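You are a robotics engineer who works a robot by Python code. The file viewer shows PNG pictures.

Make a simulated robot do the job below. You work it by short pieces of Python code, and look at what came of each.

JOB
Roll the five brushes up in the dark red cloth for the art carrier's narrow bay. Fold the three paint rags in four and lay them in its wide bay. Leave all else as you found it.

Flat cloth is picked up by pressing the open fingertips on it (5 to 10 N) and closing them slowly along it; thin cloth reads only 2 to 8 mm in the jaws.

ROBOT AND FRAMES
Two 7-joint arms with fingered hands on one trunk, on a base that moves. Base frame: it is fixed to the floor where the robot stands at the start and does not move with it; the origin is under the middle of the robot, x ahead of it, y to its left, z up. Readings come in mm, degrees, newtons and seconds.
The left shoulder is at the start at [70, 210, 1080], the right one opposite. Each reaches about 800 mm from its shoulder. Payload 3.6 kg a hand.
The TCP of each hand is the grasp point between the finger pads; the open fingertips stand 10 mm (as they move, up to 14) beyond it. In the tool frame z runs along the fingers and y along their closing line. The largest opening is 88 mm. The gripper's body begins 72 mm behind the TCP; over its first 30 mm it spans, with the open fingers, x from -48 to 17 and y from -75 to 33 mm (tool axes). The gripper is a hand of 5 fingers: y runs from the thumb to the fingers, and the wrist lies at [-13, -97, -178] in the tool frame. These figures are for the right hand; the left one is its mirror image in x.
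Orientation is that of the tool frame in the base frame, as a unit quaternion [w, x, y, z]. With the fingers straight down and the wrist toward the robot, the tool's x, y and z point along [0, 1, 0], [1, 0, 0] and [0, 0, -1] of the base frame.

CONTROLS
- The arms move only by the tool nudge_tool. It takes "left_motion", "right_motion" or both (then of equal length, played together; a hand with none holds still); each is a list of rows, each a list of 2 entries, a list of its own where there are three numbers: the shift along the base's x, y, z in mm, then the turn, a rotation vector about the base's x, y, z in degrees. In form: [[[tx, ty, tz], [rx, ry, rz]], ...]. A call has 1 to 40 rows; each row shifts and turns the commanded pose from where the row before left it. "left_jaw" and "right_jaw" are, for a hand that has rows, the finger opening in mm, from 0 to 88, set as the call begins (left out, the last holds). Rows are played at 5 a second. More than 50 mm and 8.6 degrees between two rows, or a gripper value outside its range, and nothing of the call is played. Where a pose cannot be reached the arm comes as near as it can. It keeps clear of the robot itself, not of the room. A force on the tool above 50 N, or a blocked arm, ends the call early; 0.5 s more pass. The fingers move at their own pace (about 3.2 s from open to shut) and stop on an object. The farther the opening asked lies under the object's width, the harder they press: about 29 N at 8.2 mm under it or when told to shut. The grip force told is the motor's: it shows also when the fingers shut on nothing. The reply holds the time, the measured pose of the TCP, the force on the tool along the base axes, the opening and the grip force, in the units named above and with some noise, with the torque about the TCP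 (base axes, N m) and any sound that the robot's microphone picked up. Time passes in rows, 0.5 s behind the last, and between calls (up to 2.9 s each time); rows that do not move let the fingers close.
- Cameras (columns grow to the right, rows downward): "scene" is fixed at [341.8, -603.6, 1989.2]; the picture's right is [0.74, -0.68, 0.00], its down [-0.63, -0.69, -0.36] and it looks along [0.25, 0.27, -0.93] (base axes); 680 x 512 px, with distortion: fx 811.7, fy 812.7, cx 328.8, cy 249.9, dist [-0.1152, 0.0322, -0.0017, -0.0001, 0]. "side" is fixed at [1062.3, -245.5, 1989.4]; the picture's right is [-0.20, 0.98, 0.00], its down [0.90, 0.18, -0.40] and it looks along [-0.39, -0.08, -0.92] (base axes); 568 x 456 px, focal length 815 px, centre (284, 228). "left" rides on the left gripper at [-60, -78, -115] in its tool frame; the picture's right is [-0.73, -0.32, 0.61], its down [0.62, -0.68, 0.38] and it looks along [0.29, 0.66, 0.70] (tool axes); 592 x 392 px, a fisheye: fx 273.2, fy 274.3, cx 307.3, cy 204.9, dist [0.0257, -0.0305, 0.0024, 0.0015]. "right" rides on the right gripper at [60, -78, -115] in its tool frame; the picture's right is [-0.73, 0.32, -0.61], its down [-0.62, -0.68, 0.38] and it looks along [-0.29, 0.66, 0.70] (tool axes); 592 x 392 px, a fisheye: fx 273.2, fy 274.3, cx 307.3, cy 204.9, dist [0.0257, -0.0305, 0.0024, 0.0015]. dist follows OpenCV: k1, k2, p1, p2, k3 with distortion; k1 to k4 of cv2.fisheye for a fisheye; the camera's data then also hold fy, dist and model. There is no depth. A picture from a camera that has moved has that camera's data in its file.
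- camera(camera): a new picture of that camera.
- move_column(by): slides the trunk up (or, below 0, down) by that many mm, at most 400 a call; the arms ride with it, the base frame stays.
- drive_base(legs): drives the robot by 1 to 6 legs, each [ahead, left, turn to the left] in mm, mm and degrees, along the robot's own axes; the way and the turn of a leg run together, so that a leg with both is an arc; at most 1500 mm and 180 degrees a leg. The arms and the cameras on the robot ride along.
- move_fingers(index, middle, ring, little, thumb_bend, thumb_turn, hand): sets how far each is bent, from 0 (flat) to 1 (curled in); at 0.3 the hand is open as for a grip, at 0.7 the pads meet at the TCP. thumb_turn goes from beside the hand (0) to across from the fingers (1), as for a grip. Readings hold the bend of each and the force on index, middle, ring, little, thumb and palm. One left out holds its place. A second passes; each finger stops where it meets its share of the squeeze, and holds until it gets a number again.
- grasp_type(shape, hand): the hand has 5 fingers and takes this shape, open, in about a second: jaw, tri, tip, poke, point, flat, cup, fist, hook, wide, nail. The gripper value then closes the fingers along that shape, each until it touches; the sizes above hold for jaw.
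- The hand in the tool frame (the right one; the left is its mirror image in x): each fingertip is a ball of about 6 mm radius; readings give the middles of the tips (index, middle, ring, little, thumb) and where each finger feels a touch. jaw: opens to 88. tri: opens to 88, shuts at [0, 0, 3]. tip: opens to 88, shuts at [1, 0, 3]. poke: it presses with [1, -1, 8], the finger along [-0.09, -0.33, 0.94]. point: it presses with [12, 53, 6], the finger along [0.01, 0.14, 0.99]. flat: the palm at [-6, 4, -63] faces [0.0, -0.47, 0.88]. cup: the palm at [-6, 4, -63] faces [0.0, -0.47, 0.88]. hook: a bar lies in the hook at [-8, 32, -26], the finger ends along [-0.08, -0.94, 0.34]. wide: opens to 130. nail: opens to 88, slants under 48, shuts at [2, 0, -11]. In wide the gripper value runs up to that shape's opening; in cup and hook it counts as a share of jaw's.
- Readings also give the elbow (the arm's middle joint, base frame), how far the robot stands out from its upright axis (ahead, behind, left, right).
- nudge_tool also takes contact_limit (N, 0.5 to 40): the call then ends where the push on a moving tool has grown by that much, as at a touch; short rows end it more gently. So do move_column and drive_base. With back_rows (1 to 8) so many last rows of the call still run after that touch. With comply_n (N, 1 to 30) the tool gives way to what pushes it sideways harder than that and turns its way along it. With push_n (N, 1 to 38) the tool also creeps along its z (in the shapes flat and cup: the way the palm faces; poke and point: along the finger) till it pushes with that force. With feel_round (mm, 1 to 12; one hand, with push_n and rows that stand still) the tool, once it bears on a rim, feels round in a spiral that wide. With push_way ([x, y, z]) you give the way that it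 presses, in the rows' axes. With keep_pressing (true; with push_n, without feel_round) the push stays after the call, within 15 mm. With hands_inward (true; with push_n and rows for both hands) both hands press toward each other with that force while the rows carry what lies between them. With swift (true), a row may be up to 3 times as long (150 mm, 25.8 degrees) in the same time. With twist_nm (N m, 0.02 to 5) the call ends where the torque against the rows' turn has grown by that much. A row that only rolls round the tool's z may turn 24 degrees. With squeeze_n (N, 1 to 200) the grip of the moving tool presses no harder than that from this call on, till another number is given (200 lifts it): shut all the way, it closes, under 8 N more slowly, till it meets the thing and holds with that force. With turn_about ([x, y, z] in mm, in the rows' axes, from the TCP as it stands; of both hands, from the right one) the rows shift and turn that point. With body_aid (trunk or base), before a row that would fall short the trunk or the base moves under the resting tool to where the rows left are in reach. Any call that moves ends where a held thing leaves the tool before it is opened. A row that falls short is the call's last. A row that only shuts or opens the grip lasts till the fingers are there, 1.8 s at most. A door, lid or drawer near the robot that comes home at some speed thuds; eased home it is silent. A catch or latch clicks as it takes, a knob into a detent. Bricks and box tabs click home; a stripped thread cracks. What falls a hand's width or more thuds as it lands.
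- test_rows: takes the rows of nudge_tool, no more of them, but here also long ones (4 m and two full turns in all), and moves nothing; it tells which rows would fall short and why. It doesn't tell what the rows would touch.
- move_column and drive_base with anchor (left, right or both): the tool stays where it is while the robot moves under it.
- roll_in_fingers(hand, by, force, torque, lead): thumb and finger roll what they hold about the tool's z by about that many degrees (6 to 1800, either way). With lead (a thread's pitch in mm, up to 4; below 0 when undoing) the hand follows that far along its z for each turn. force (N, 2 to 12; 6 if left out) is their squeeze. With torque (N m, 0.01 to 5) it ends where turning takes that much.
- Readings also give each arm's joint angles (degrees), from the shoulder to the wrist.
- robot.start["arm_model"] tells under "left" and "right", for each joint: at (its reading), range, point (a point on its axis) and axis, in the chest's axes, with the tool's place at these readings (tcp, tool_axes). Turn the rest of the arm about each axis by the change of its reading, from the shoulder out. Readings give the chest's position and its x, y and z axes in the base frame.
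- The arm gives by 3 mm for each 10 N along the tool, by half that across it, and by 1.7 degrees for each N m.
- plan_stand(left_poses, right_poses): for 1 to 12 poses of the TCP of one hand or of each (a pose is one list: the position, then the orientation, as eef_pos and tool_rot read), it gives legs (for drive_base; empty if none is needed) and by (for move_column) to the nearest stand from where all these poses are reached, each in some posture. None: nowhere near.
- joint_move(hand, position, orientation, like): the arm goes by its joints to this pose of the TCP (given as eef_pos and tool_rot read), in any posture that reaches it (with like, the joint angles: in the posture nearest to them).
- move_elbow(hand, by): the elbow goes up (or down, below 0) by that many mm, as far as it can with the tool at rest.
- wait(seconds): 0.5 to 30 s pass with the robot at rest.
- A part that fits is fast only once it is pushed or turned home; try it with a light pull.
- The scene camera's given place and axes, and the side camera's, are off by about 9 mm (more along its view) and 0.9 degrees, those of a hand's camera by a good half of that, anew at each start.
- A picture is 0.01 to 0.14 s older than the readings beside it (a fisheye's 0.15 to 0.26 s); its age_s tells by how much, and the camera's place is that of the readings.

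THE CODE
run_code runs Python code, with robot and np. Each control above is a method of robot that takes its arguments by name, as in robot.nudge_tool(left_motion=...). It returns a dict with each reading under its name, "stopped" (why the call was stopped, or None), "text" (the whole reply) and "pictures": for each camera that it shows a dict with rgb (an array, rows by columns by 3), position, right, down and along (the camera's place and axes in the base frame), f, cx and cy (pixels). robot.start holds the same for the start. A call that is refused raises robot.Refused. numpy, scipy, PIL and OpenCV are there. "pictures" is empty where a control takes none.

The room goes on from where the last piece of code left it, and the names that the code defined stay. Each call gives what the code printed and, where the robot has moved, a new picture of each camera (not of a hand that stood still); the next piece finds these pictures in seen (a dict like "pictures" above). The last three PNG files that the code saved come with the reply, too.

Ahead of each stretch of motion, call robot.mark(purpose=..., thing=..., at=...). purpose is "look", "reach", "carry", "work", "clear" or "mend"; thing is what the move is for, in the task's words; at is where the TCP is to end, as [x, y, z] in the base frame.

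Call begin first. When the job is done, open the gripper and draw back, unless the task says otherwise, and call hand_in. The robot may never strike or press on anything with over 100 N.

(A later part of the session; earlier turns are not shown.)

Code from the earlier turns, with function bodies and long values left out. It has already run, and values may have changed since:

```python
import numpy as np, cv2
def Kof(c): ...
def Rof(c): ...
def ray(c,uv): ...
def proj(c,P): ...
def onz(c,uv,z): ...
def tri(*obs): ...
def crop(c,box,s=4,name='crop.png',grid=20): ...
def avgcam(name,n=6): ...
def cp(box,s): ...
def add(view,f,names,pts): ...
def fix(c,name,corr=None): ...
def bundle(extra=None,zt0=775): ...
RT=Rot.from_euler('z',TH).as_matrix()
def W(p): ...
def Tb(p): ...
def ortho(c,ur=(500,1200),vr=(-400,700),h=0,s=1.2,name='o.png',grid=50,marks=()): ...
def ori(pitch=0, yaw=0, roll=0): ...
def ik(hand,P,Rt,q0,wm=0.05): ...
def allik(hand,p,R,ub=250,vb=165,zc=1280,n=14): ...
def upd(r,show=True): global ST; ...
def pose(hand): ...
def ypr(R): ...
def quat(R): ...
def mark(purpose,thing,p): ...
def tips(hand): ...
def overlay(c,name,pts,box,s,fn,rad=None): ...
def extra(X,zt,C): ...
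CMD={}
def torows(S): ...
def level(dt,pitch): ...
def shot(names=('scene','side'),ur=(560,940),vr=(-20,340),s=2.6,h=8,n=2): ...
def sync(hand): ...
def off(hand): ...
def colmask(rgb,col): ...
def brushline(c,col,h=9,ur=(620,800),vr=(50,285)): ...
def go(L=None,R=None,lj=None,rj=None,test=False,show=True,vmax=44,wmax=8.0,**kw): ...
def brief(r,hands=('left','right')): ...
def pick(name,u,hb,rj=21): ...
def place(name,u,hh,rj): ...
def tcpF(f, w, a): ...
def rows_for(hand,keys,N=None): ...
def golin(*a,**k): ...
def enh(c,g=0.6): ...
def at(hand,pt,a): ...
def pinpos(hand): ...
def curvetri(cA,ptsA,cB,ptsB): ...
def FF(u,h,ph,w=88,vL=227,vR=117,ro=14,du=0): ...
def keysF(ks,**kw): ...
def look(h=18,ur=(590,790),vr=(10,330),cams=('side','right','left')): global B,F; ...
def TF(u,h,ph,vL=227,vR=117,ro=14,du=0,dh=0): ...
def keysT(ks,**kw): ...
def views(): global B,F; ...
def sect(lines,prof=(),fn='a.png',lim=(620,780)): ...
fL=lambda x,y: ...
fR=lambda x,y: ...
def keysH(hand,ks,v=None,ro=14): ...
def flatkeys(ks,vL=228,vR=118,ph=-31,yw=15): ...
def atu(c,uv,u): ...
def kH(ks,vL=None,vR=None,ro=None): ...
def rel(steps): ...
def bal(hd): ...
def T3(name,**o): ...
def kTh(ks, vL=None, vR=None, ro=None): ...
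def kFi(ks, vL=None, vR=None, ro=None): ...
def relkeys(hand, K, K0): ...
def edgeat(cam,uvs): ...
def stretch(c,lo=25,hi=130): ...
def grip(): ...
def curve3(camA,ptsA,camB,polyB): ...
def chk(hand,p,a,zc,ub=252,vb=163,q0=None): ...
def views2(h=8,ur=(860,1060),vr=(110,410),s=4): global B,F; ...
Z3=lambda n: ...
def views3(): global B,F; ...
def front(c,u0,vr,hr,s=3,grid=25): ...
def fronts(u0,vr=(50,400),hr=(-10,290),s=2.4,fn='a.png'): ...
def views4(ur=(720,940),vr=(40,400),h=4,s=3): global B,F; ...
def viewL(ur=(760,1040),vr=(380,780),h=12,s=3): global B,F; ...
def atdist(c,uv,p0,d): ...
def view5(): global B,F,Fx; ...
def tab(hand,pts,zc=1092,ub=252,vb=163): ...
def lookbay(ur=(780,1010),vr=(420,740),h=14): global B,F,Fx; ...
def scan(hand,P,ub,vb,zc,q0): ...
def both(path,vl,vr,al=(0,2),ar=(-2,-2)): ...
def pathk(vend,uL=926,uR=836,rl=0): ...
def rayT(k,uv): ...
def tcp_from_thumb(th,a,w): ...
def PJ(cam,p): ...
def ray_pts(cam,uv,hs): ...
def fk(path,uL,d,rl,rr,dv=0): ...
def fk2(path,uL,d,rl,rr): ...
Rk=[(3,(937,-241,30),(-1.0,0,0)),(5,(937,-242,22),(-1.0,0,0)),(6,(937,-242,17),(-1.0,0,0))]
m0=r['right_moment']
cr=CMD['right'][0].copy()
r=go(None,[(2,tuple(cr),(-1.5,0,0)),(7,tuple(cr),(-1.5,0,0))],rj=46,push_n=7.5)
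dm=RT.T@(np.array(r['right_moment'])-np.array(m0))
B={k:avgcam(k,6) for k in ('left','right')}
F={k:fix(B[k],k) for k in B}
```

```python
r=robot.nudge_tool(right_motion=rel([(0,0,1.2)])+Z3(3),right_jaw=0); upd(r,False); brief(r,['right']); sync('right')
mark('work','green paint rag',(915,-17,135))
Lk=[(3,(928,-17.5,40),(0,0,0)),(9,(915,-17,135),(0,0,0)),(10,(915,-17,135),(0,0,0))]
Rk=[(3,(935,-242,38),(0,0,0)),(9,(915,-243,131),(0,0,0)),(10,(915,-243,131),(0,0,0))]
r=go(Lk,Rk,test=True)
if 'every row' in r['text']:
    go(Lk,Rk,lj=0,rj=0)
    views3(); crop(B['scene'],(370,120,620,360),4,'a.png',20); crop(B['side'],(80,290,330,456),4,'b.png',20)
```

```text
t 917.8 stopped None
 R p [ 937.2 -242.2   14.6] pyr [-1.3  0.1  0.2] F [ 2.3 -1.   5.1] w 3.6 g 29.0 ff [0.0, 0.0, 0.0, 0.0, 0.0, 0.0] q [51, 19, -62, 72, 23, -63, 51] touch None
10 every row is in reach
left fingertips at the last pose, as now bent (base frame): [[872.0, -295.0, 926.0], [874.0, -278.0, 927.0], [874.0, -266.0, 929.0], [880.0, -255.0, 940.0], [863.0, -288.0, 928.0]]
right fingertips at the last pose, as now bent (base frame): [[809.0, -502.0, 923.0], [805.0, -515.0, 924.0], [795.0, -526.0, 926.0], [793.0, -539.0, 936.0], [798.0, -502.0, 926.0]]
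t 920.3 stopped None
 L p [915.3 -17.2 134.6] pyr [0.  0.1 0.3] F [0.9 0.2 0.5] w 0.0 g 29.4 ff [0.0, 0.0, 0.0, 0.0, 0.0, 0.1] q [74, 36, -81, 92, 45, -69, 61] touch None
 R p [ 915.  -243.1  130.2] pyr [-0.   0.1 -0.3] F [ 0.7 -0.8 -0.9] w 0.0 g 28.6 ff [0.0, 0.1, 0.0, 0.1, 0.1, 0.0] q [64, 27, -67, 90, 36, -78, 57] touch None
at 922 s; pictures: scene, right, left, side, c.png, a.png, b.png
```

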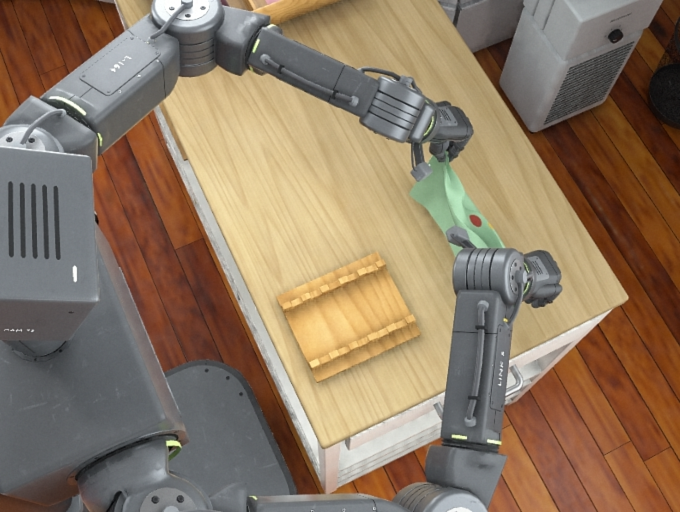

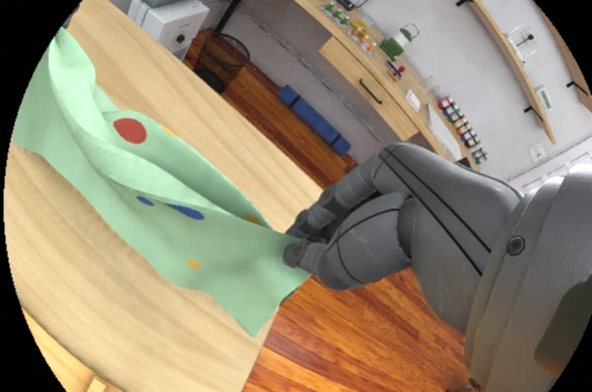

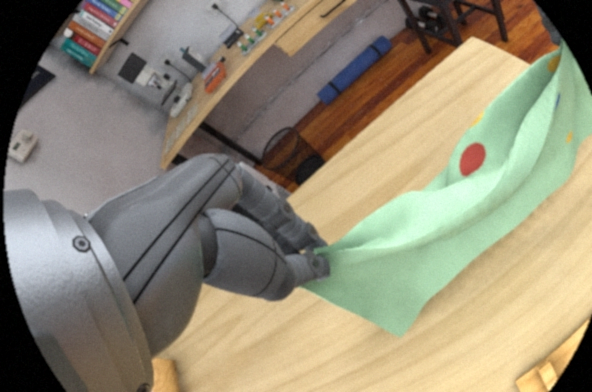

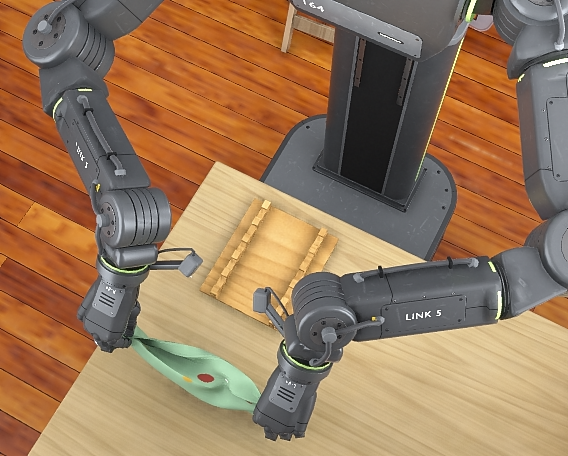

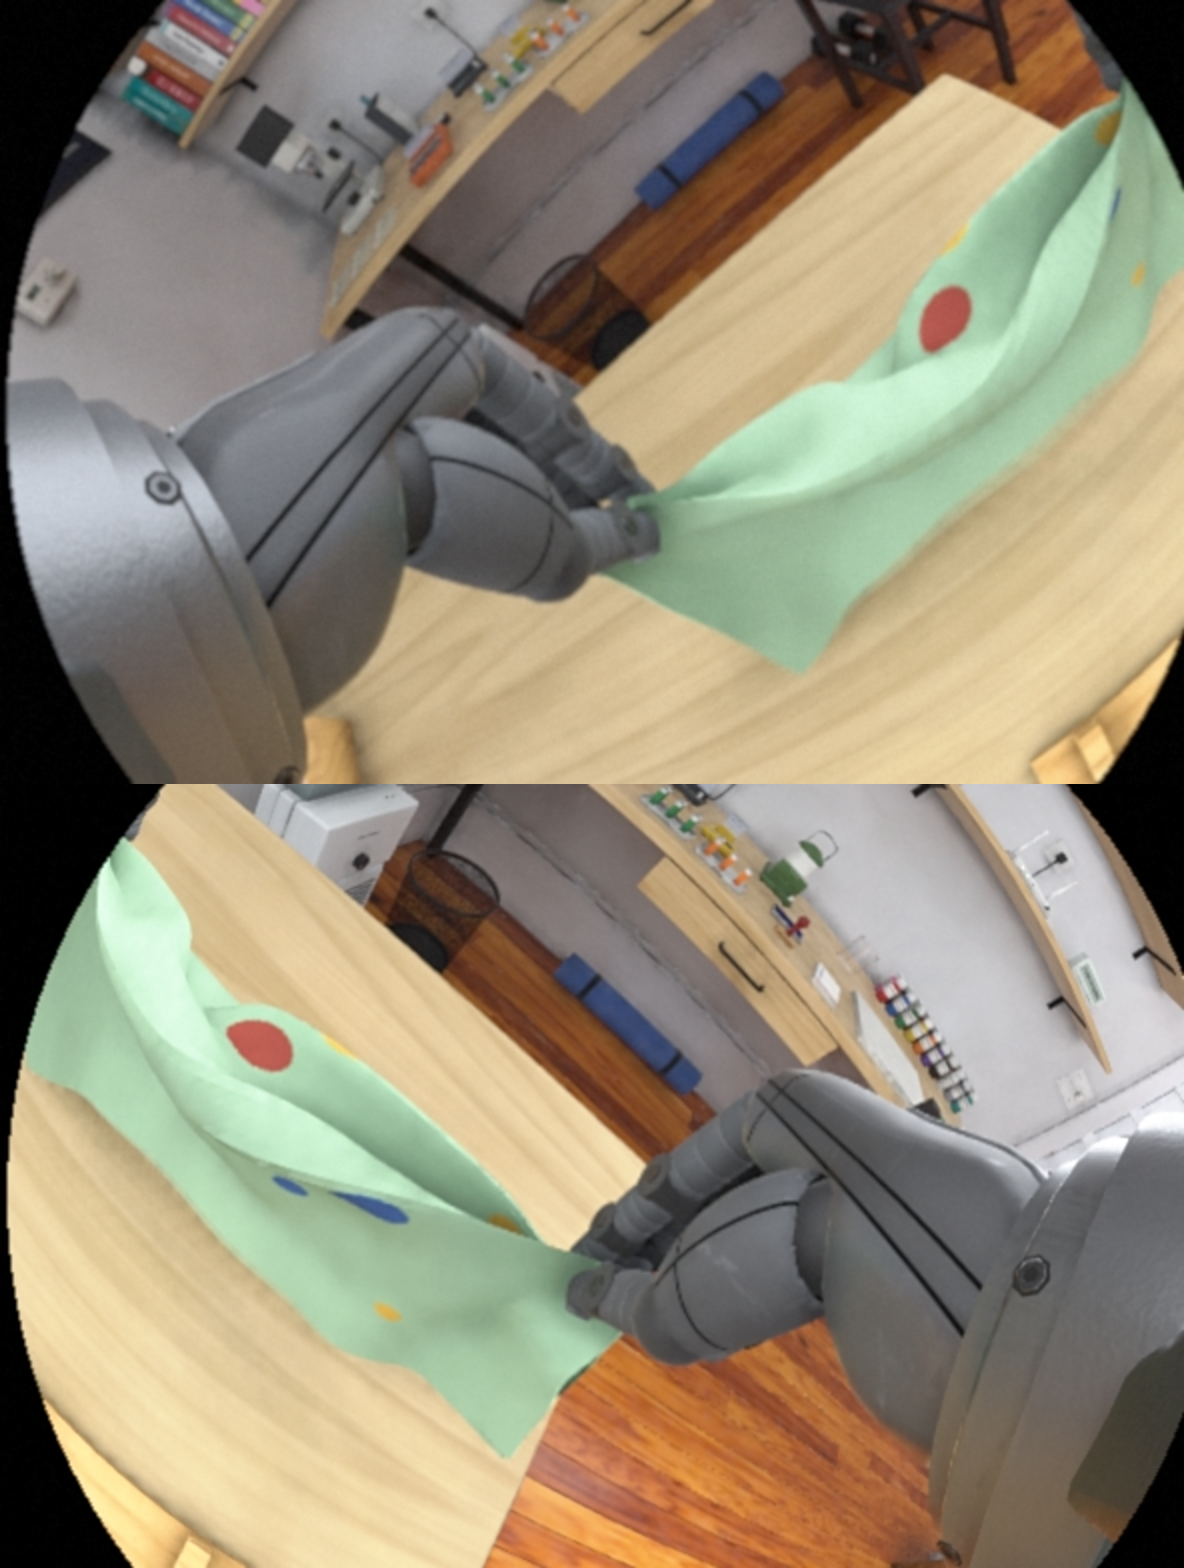

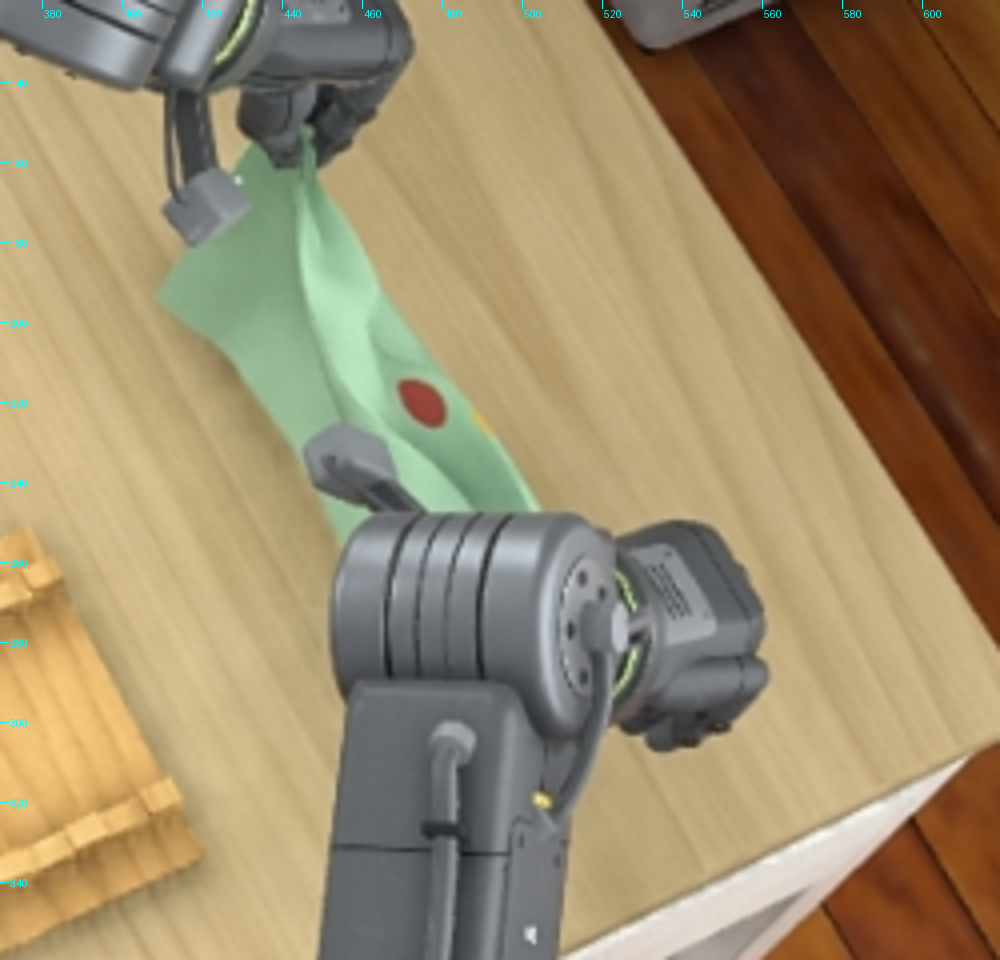

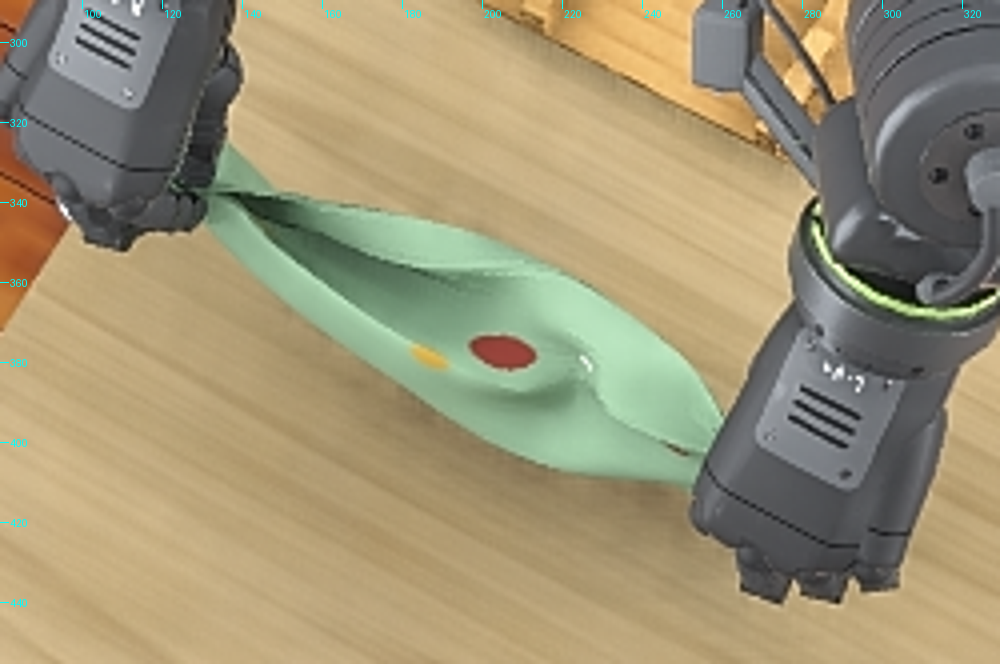

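```python
views3()
crop(B['side'],(0,0,568,456),2,'b.png',40)
```

```text
at 922 s; pictures: c.png, a.png, b.png
```

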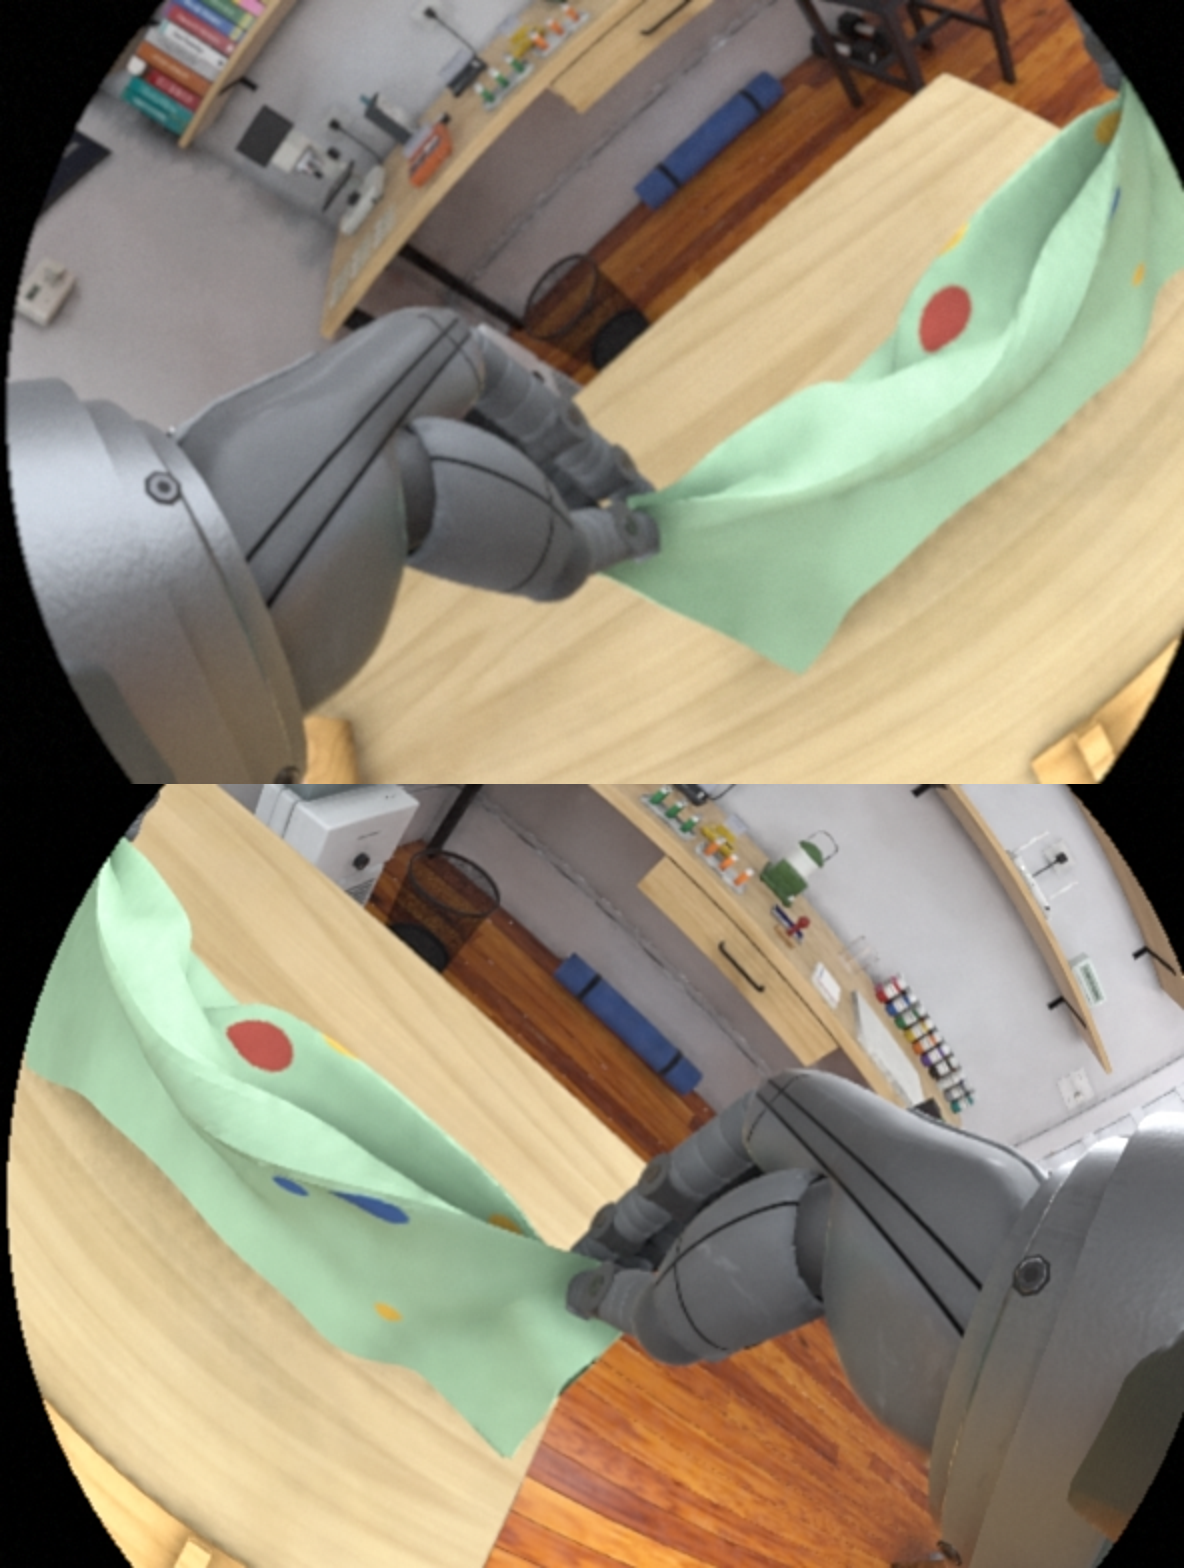

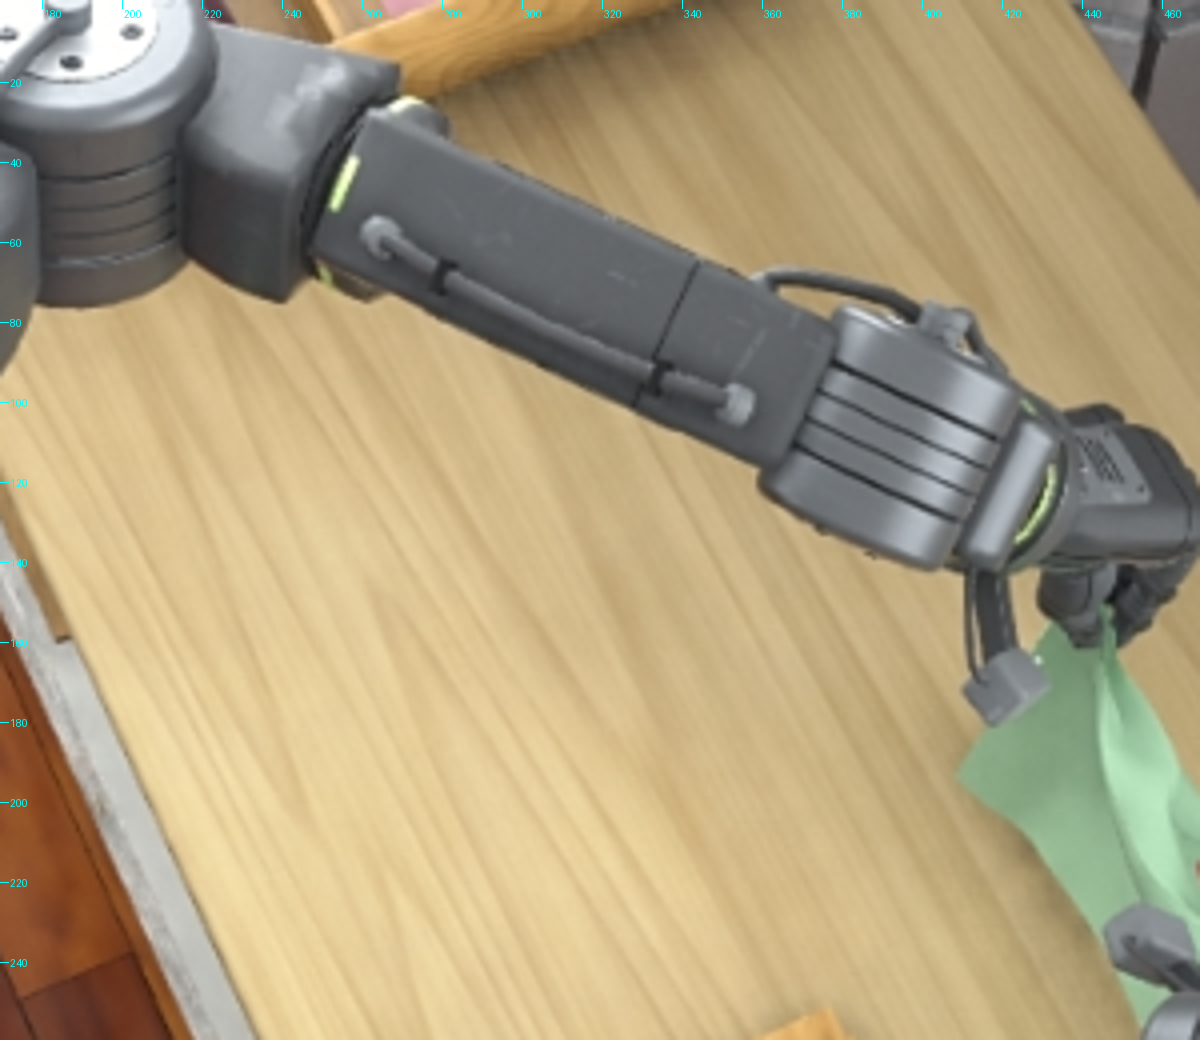

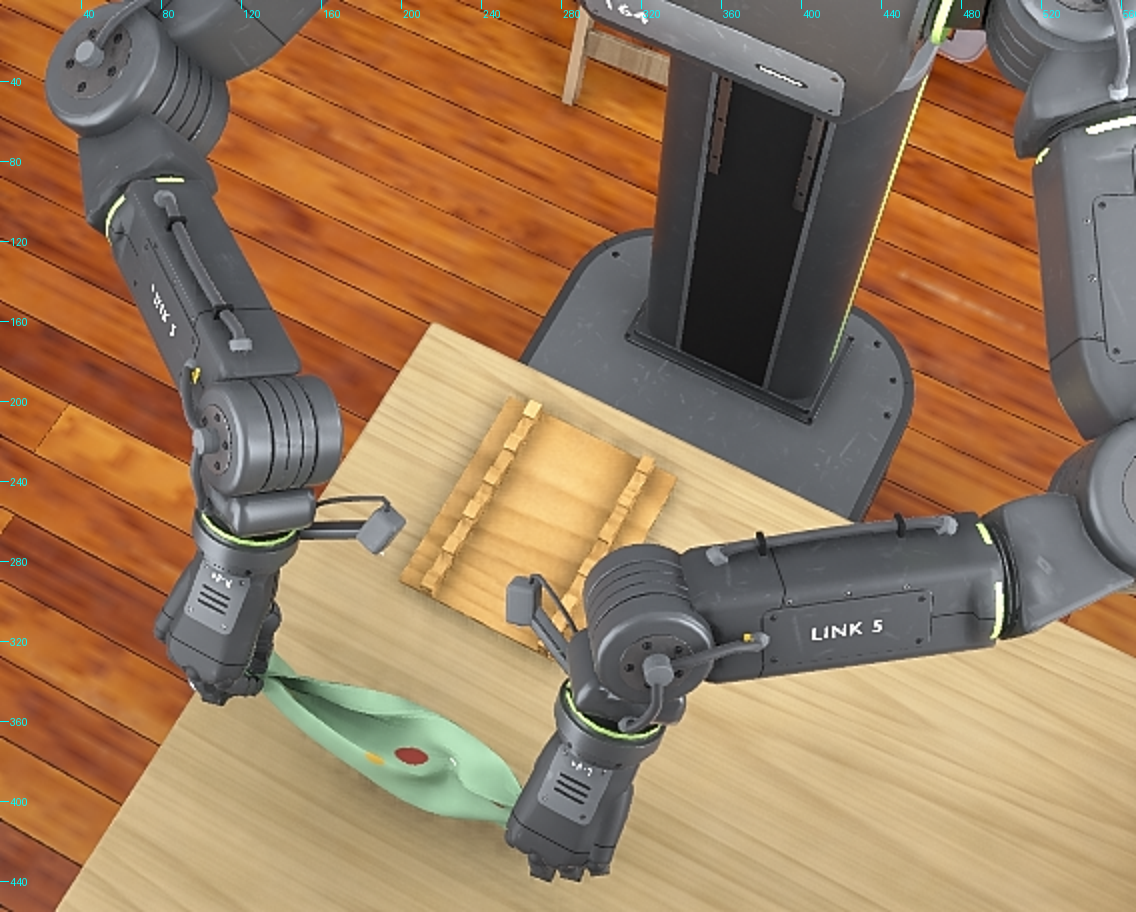

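```python
mark('carry','green paint rag',(915,325,135))
r=robot.drive_base(legs=[[0,342,0]]); upd(r); sync('left'); sync('right')
print(CMD)
views3()
```

```text
t 924.4 stopped None
 L p [914.9 324.9 133.9] pyr [ 0.  -0.1  0.3] F [ 0.7 -0.1  0.8] w 0.0 g 28.7 ff [0.0, 0.0, 0.1, 0.0, 0.0, 0.0] q [74, 36, -81, 92, 45, -69, 60] touch None
 R p [913.9  98.9 130.1] pyr [ 0.1 -0.1 -0.3] F [ 0.3 -0.9 -0.4] w 0.0 g 28.6 ff [0.1, 0.0, 0.1, 0.1, 0.0, 0.0] q [64, 27, -67, 90, 36, -78, 57] touch None
{'left': (array([914.9, 324.9, 133.9]), array([ 0. , -0.1,  0.3])), 'right': (array([913.9,  98.9, 130.1]), array([ 0.1, -0.1, -0.3]))}
at 924 s; pictures: scene, right, left, side, c.png, a.png
```

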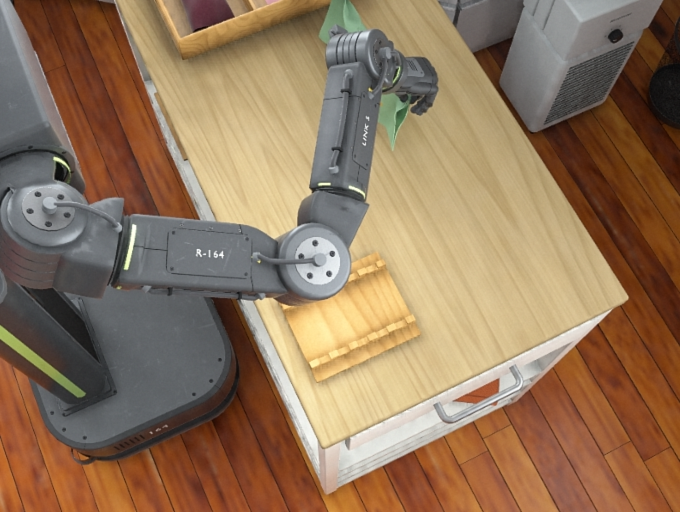

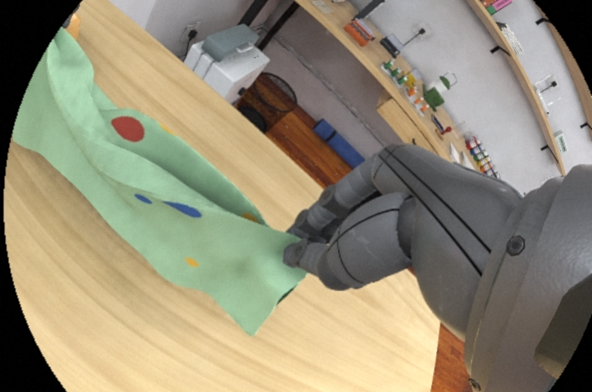

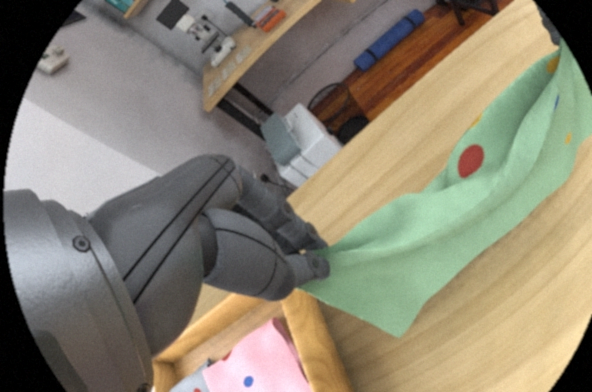

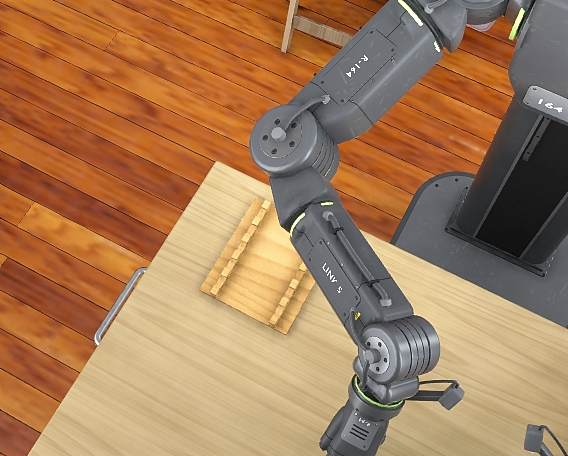

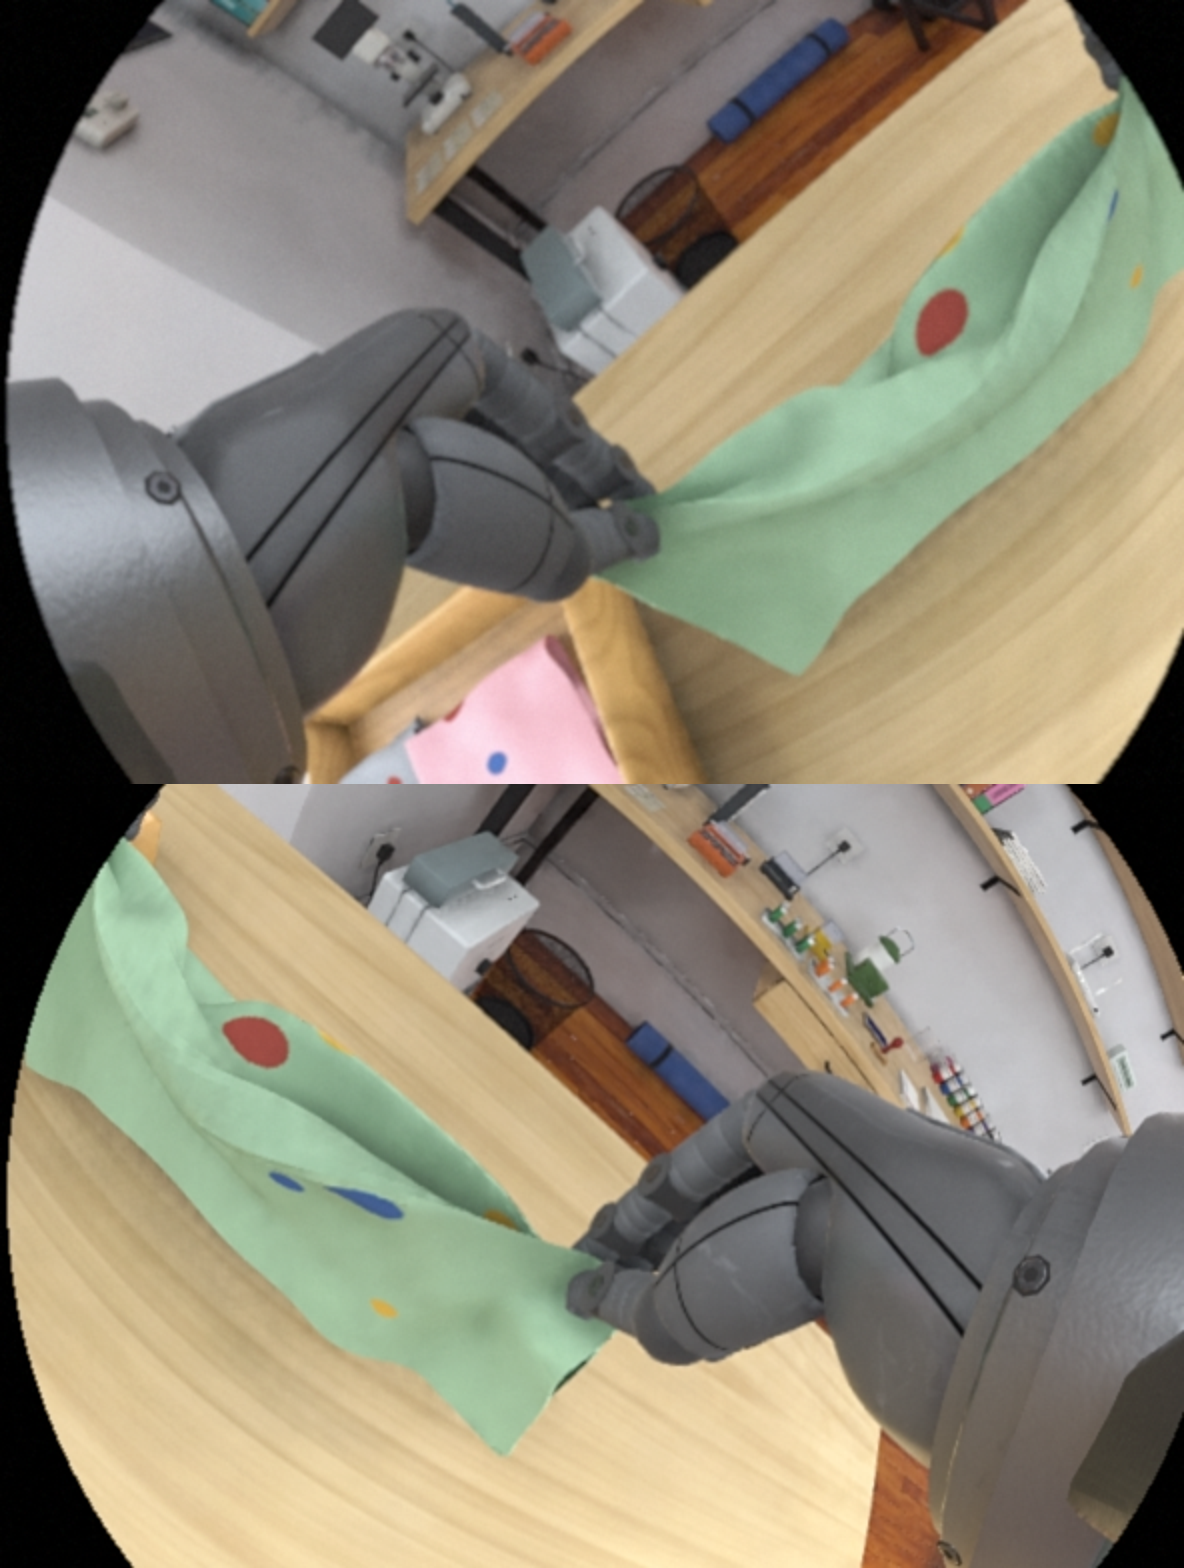

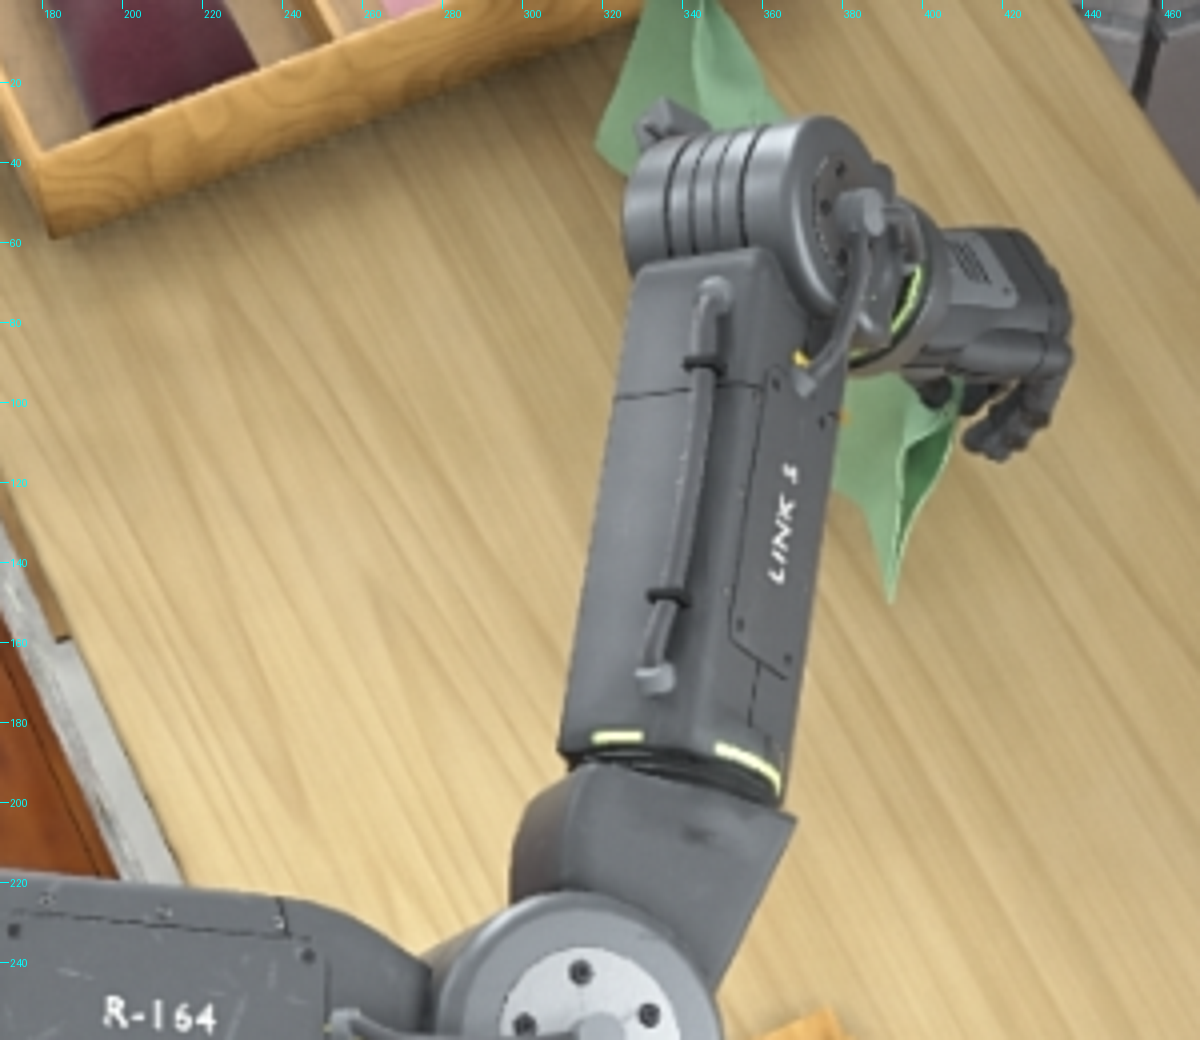

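```python
path=[(4,790,131,0),(5.5,782,118,0),(7,792,103,2),(8.5,816,90,5),(10,840,76,8),(11.5,862,62,11),(13,880,49,13),(14.5,893,38,15)]
Lk=[(n,(u,325,h+2),(p,0,0)) for n,u,h,p in path]; Rk=[(n,(u,99,h-1),(p,0,0)) for n,u,h,p in path]
r=go(L=Lk,R=Rk,test=True)
if 'every row' in r['text']:
    mark('work','green paint rag',(893,325,40))
    go(L=Lk,R=Rk,lj=0,rj=0)
    views4((740,980),(40,400),4,3)
```

```text
14 every row is in reach
left fingertips at the last pose, as now bent (base frame): [[952.0, 37.0, 831.0], [953.0, 54.0, 833.0], [954.0, 67.0, 836.0], [963.0, 77.0, 846.0], [943.0, 45.0, 836.0]]
right fingertips at the last pose, as now bent (base frame): [[889.0, -166.0, 827.0], [883.0, -177.0, 829.0], [874.0, -193.0, 834.0], [873.0, -206.0, 843.0], [878.0, -167.0, 833.0]]
t 927.6 stopped None
 L p [892.9 324.4  40.7] pyr [15.  -0.3 -0.1] F [ 0.8 -0.4  0.8] w 0.0 g 29.0 ff [0.0, 0.0, 0.1, 0.0, 0.0, 0.0] q [79, 30, -100, 78, 64, -59, 58] touch None
 R p [892.8  98.8  37. ] pyr [15.  -0.1  0.2] F [ 0.8 -0.7 -1. ] w 0.0 g 29.2 ff [0.0, 0.0, 0.0, 0.0, 0.1, 0.0] q [77, 24, -98, 75, 61, -62, 61] touch None
at 928 s; pictures: scene, right, left, side, c.png, b.png, a.png
```

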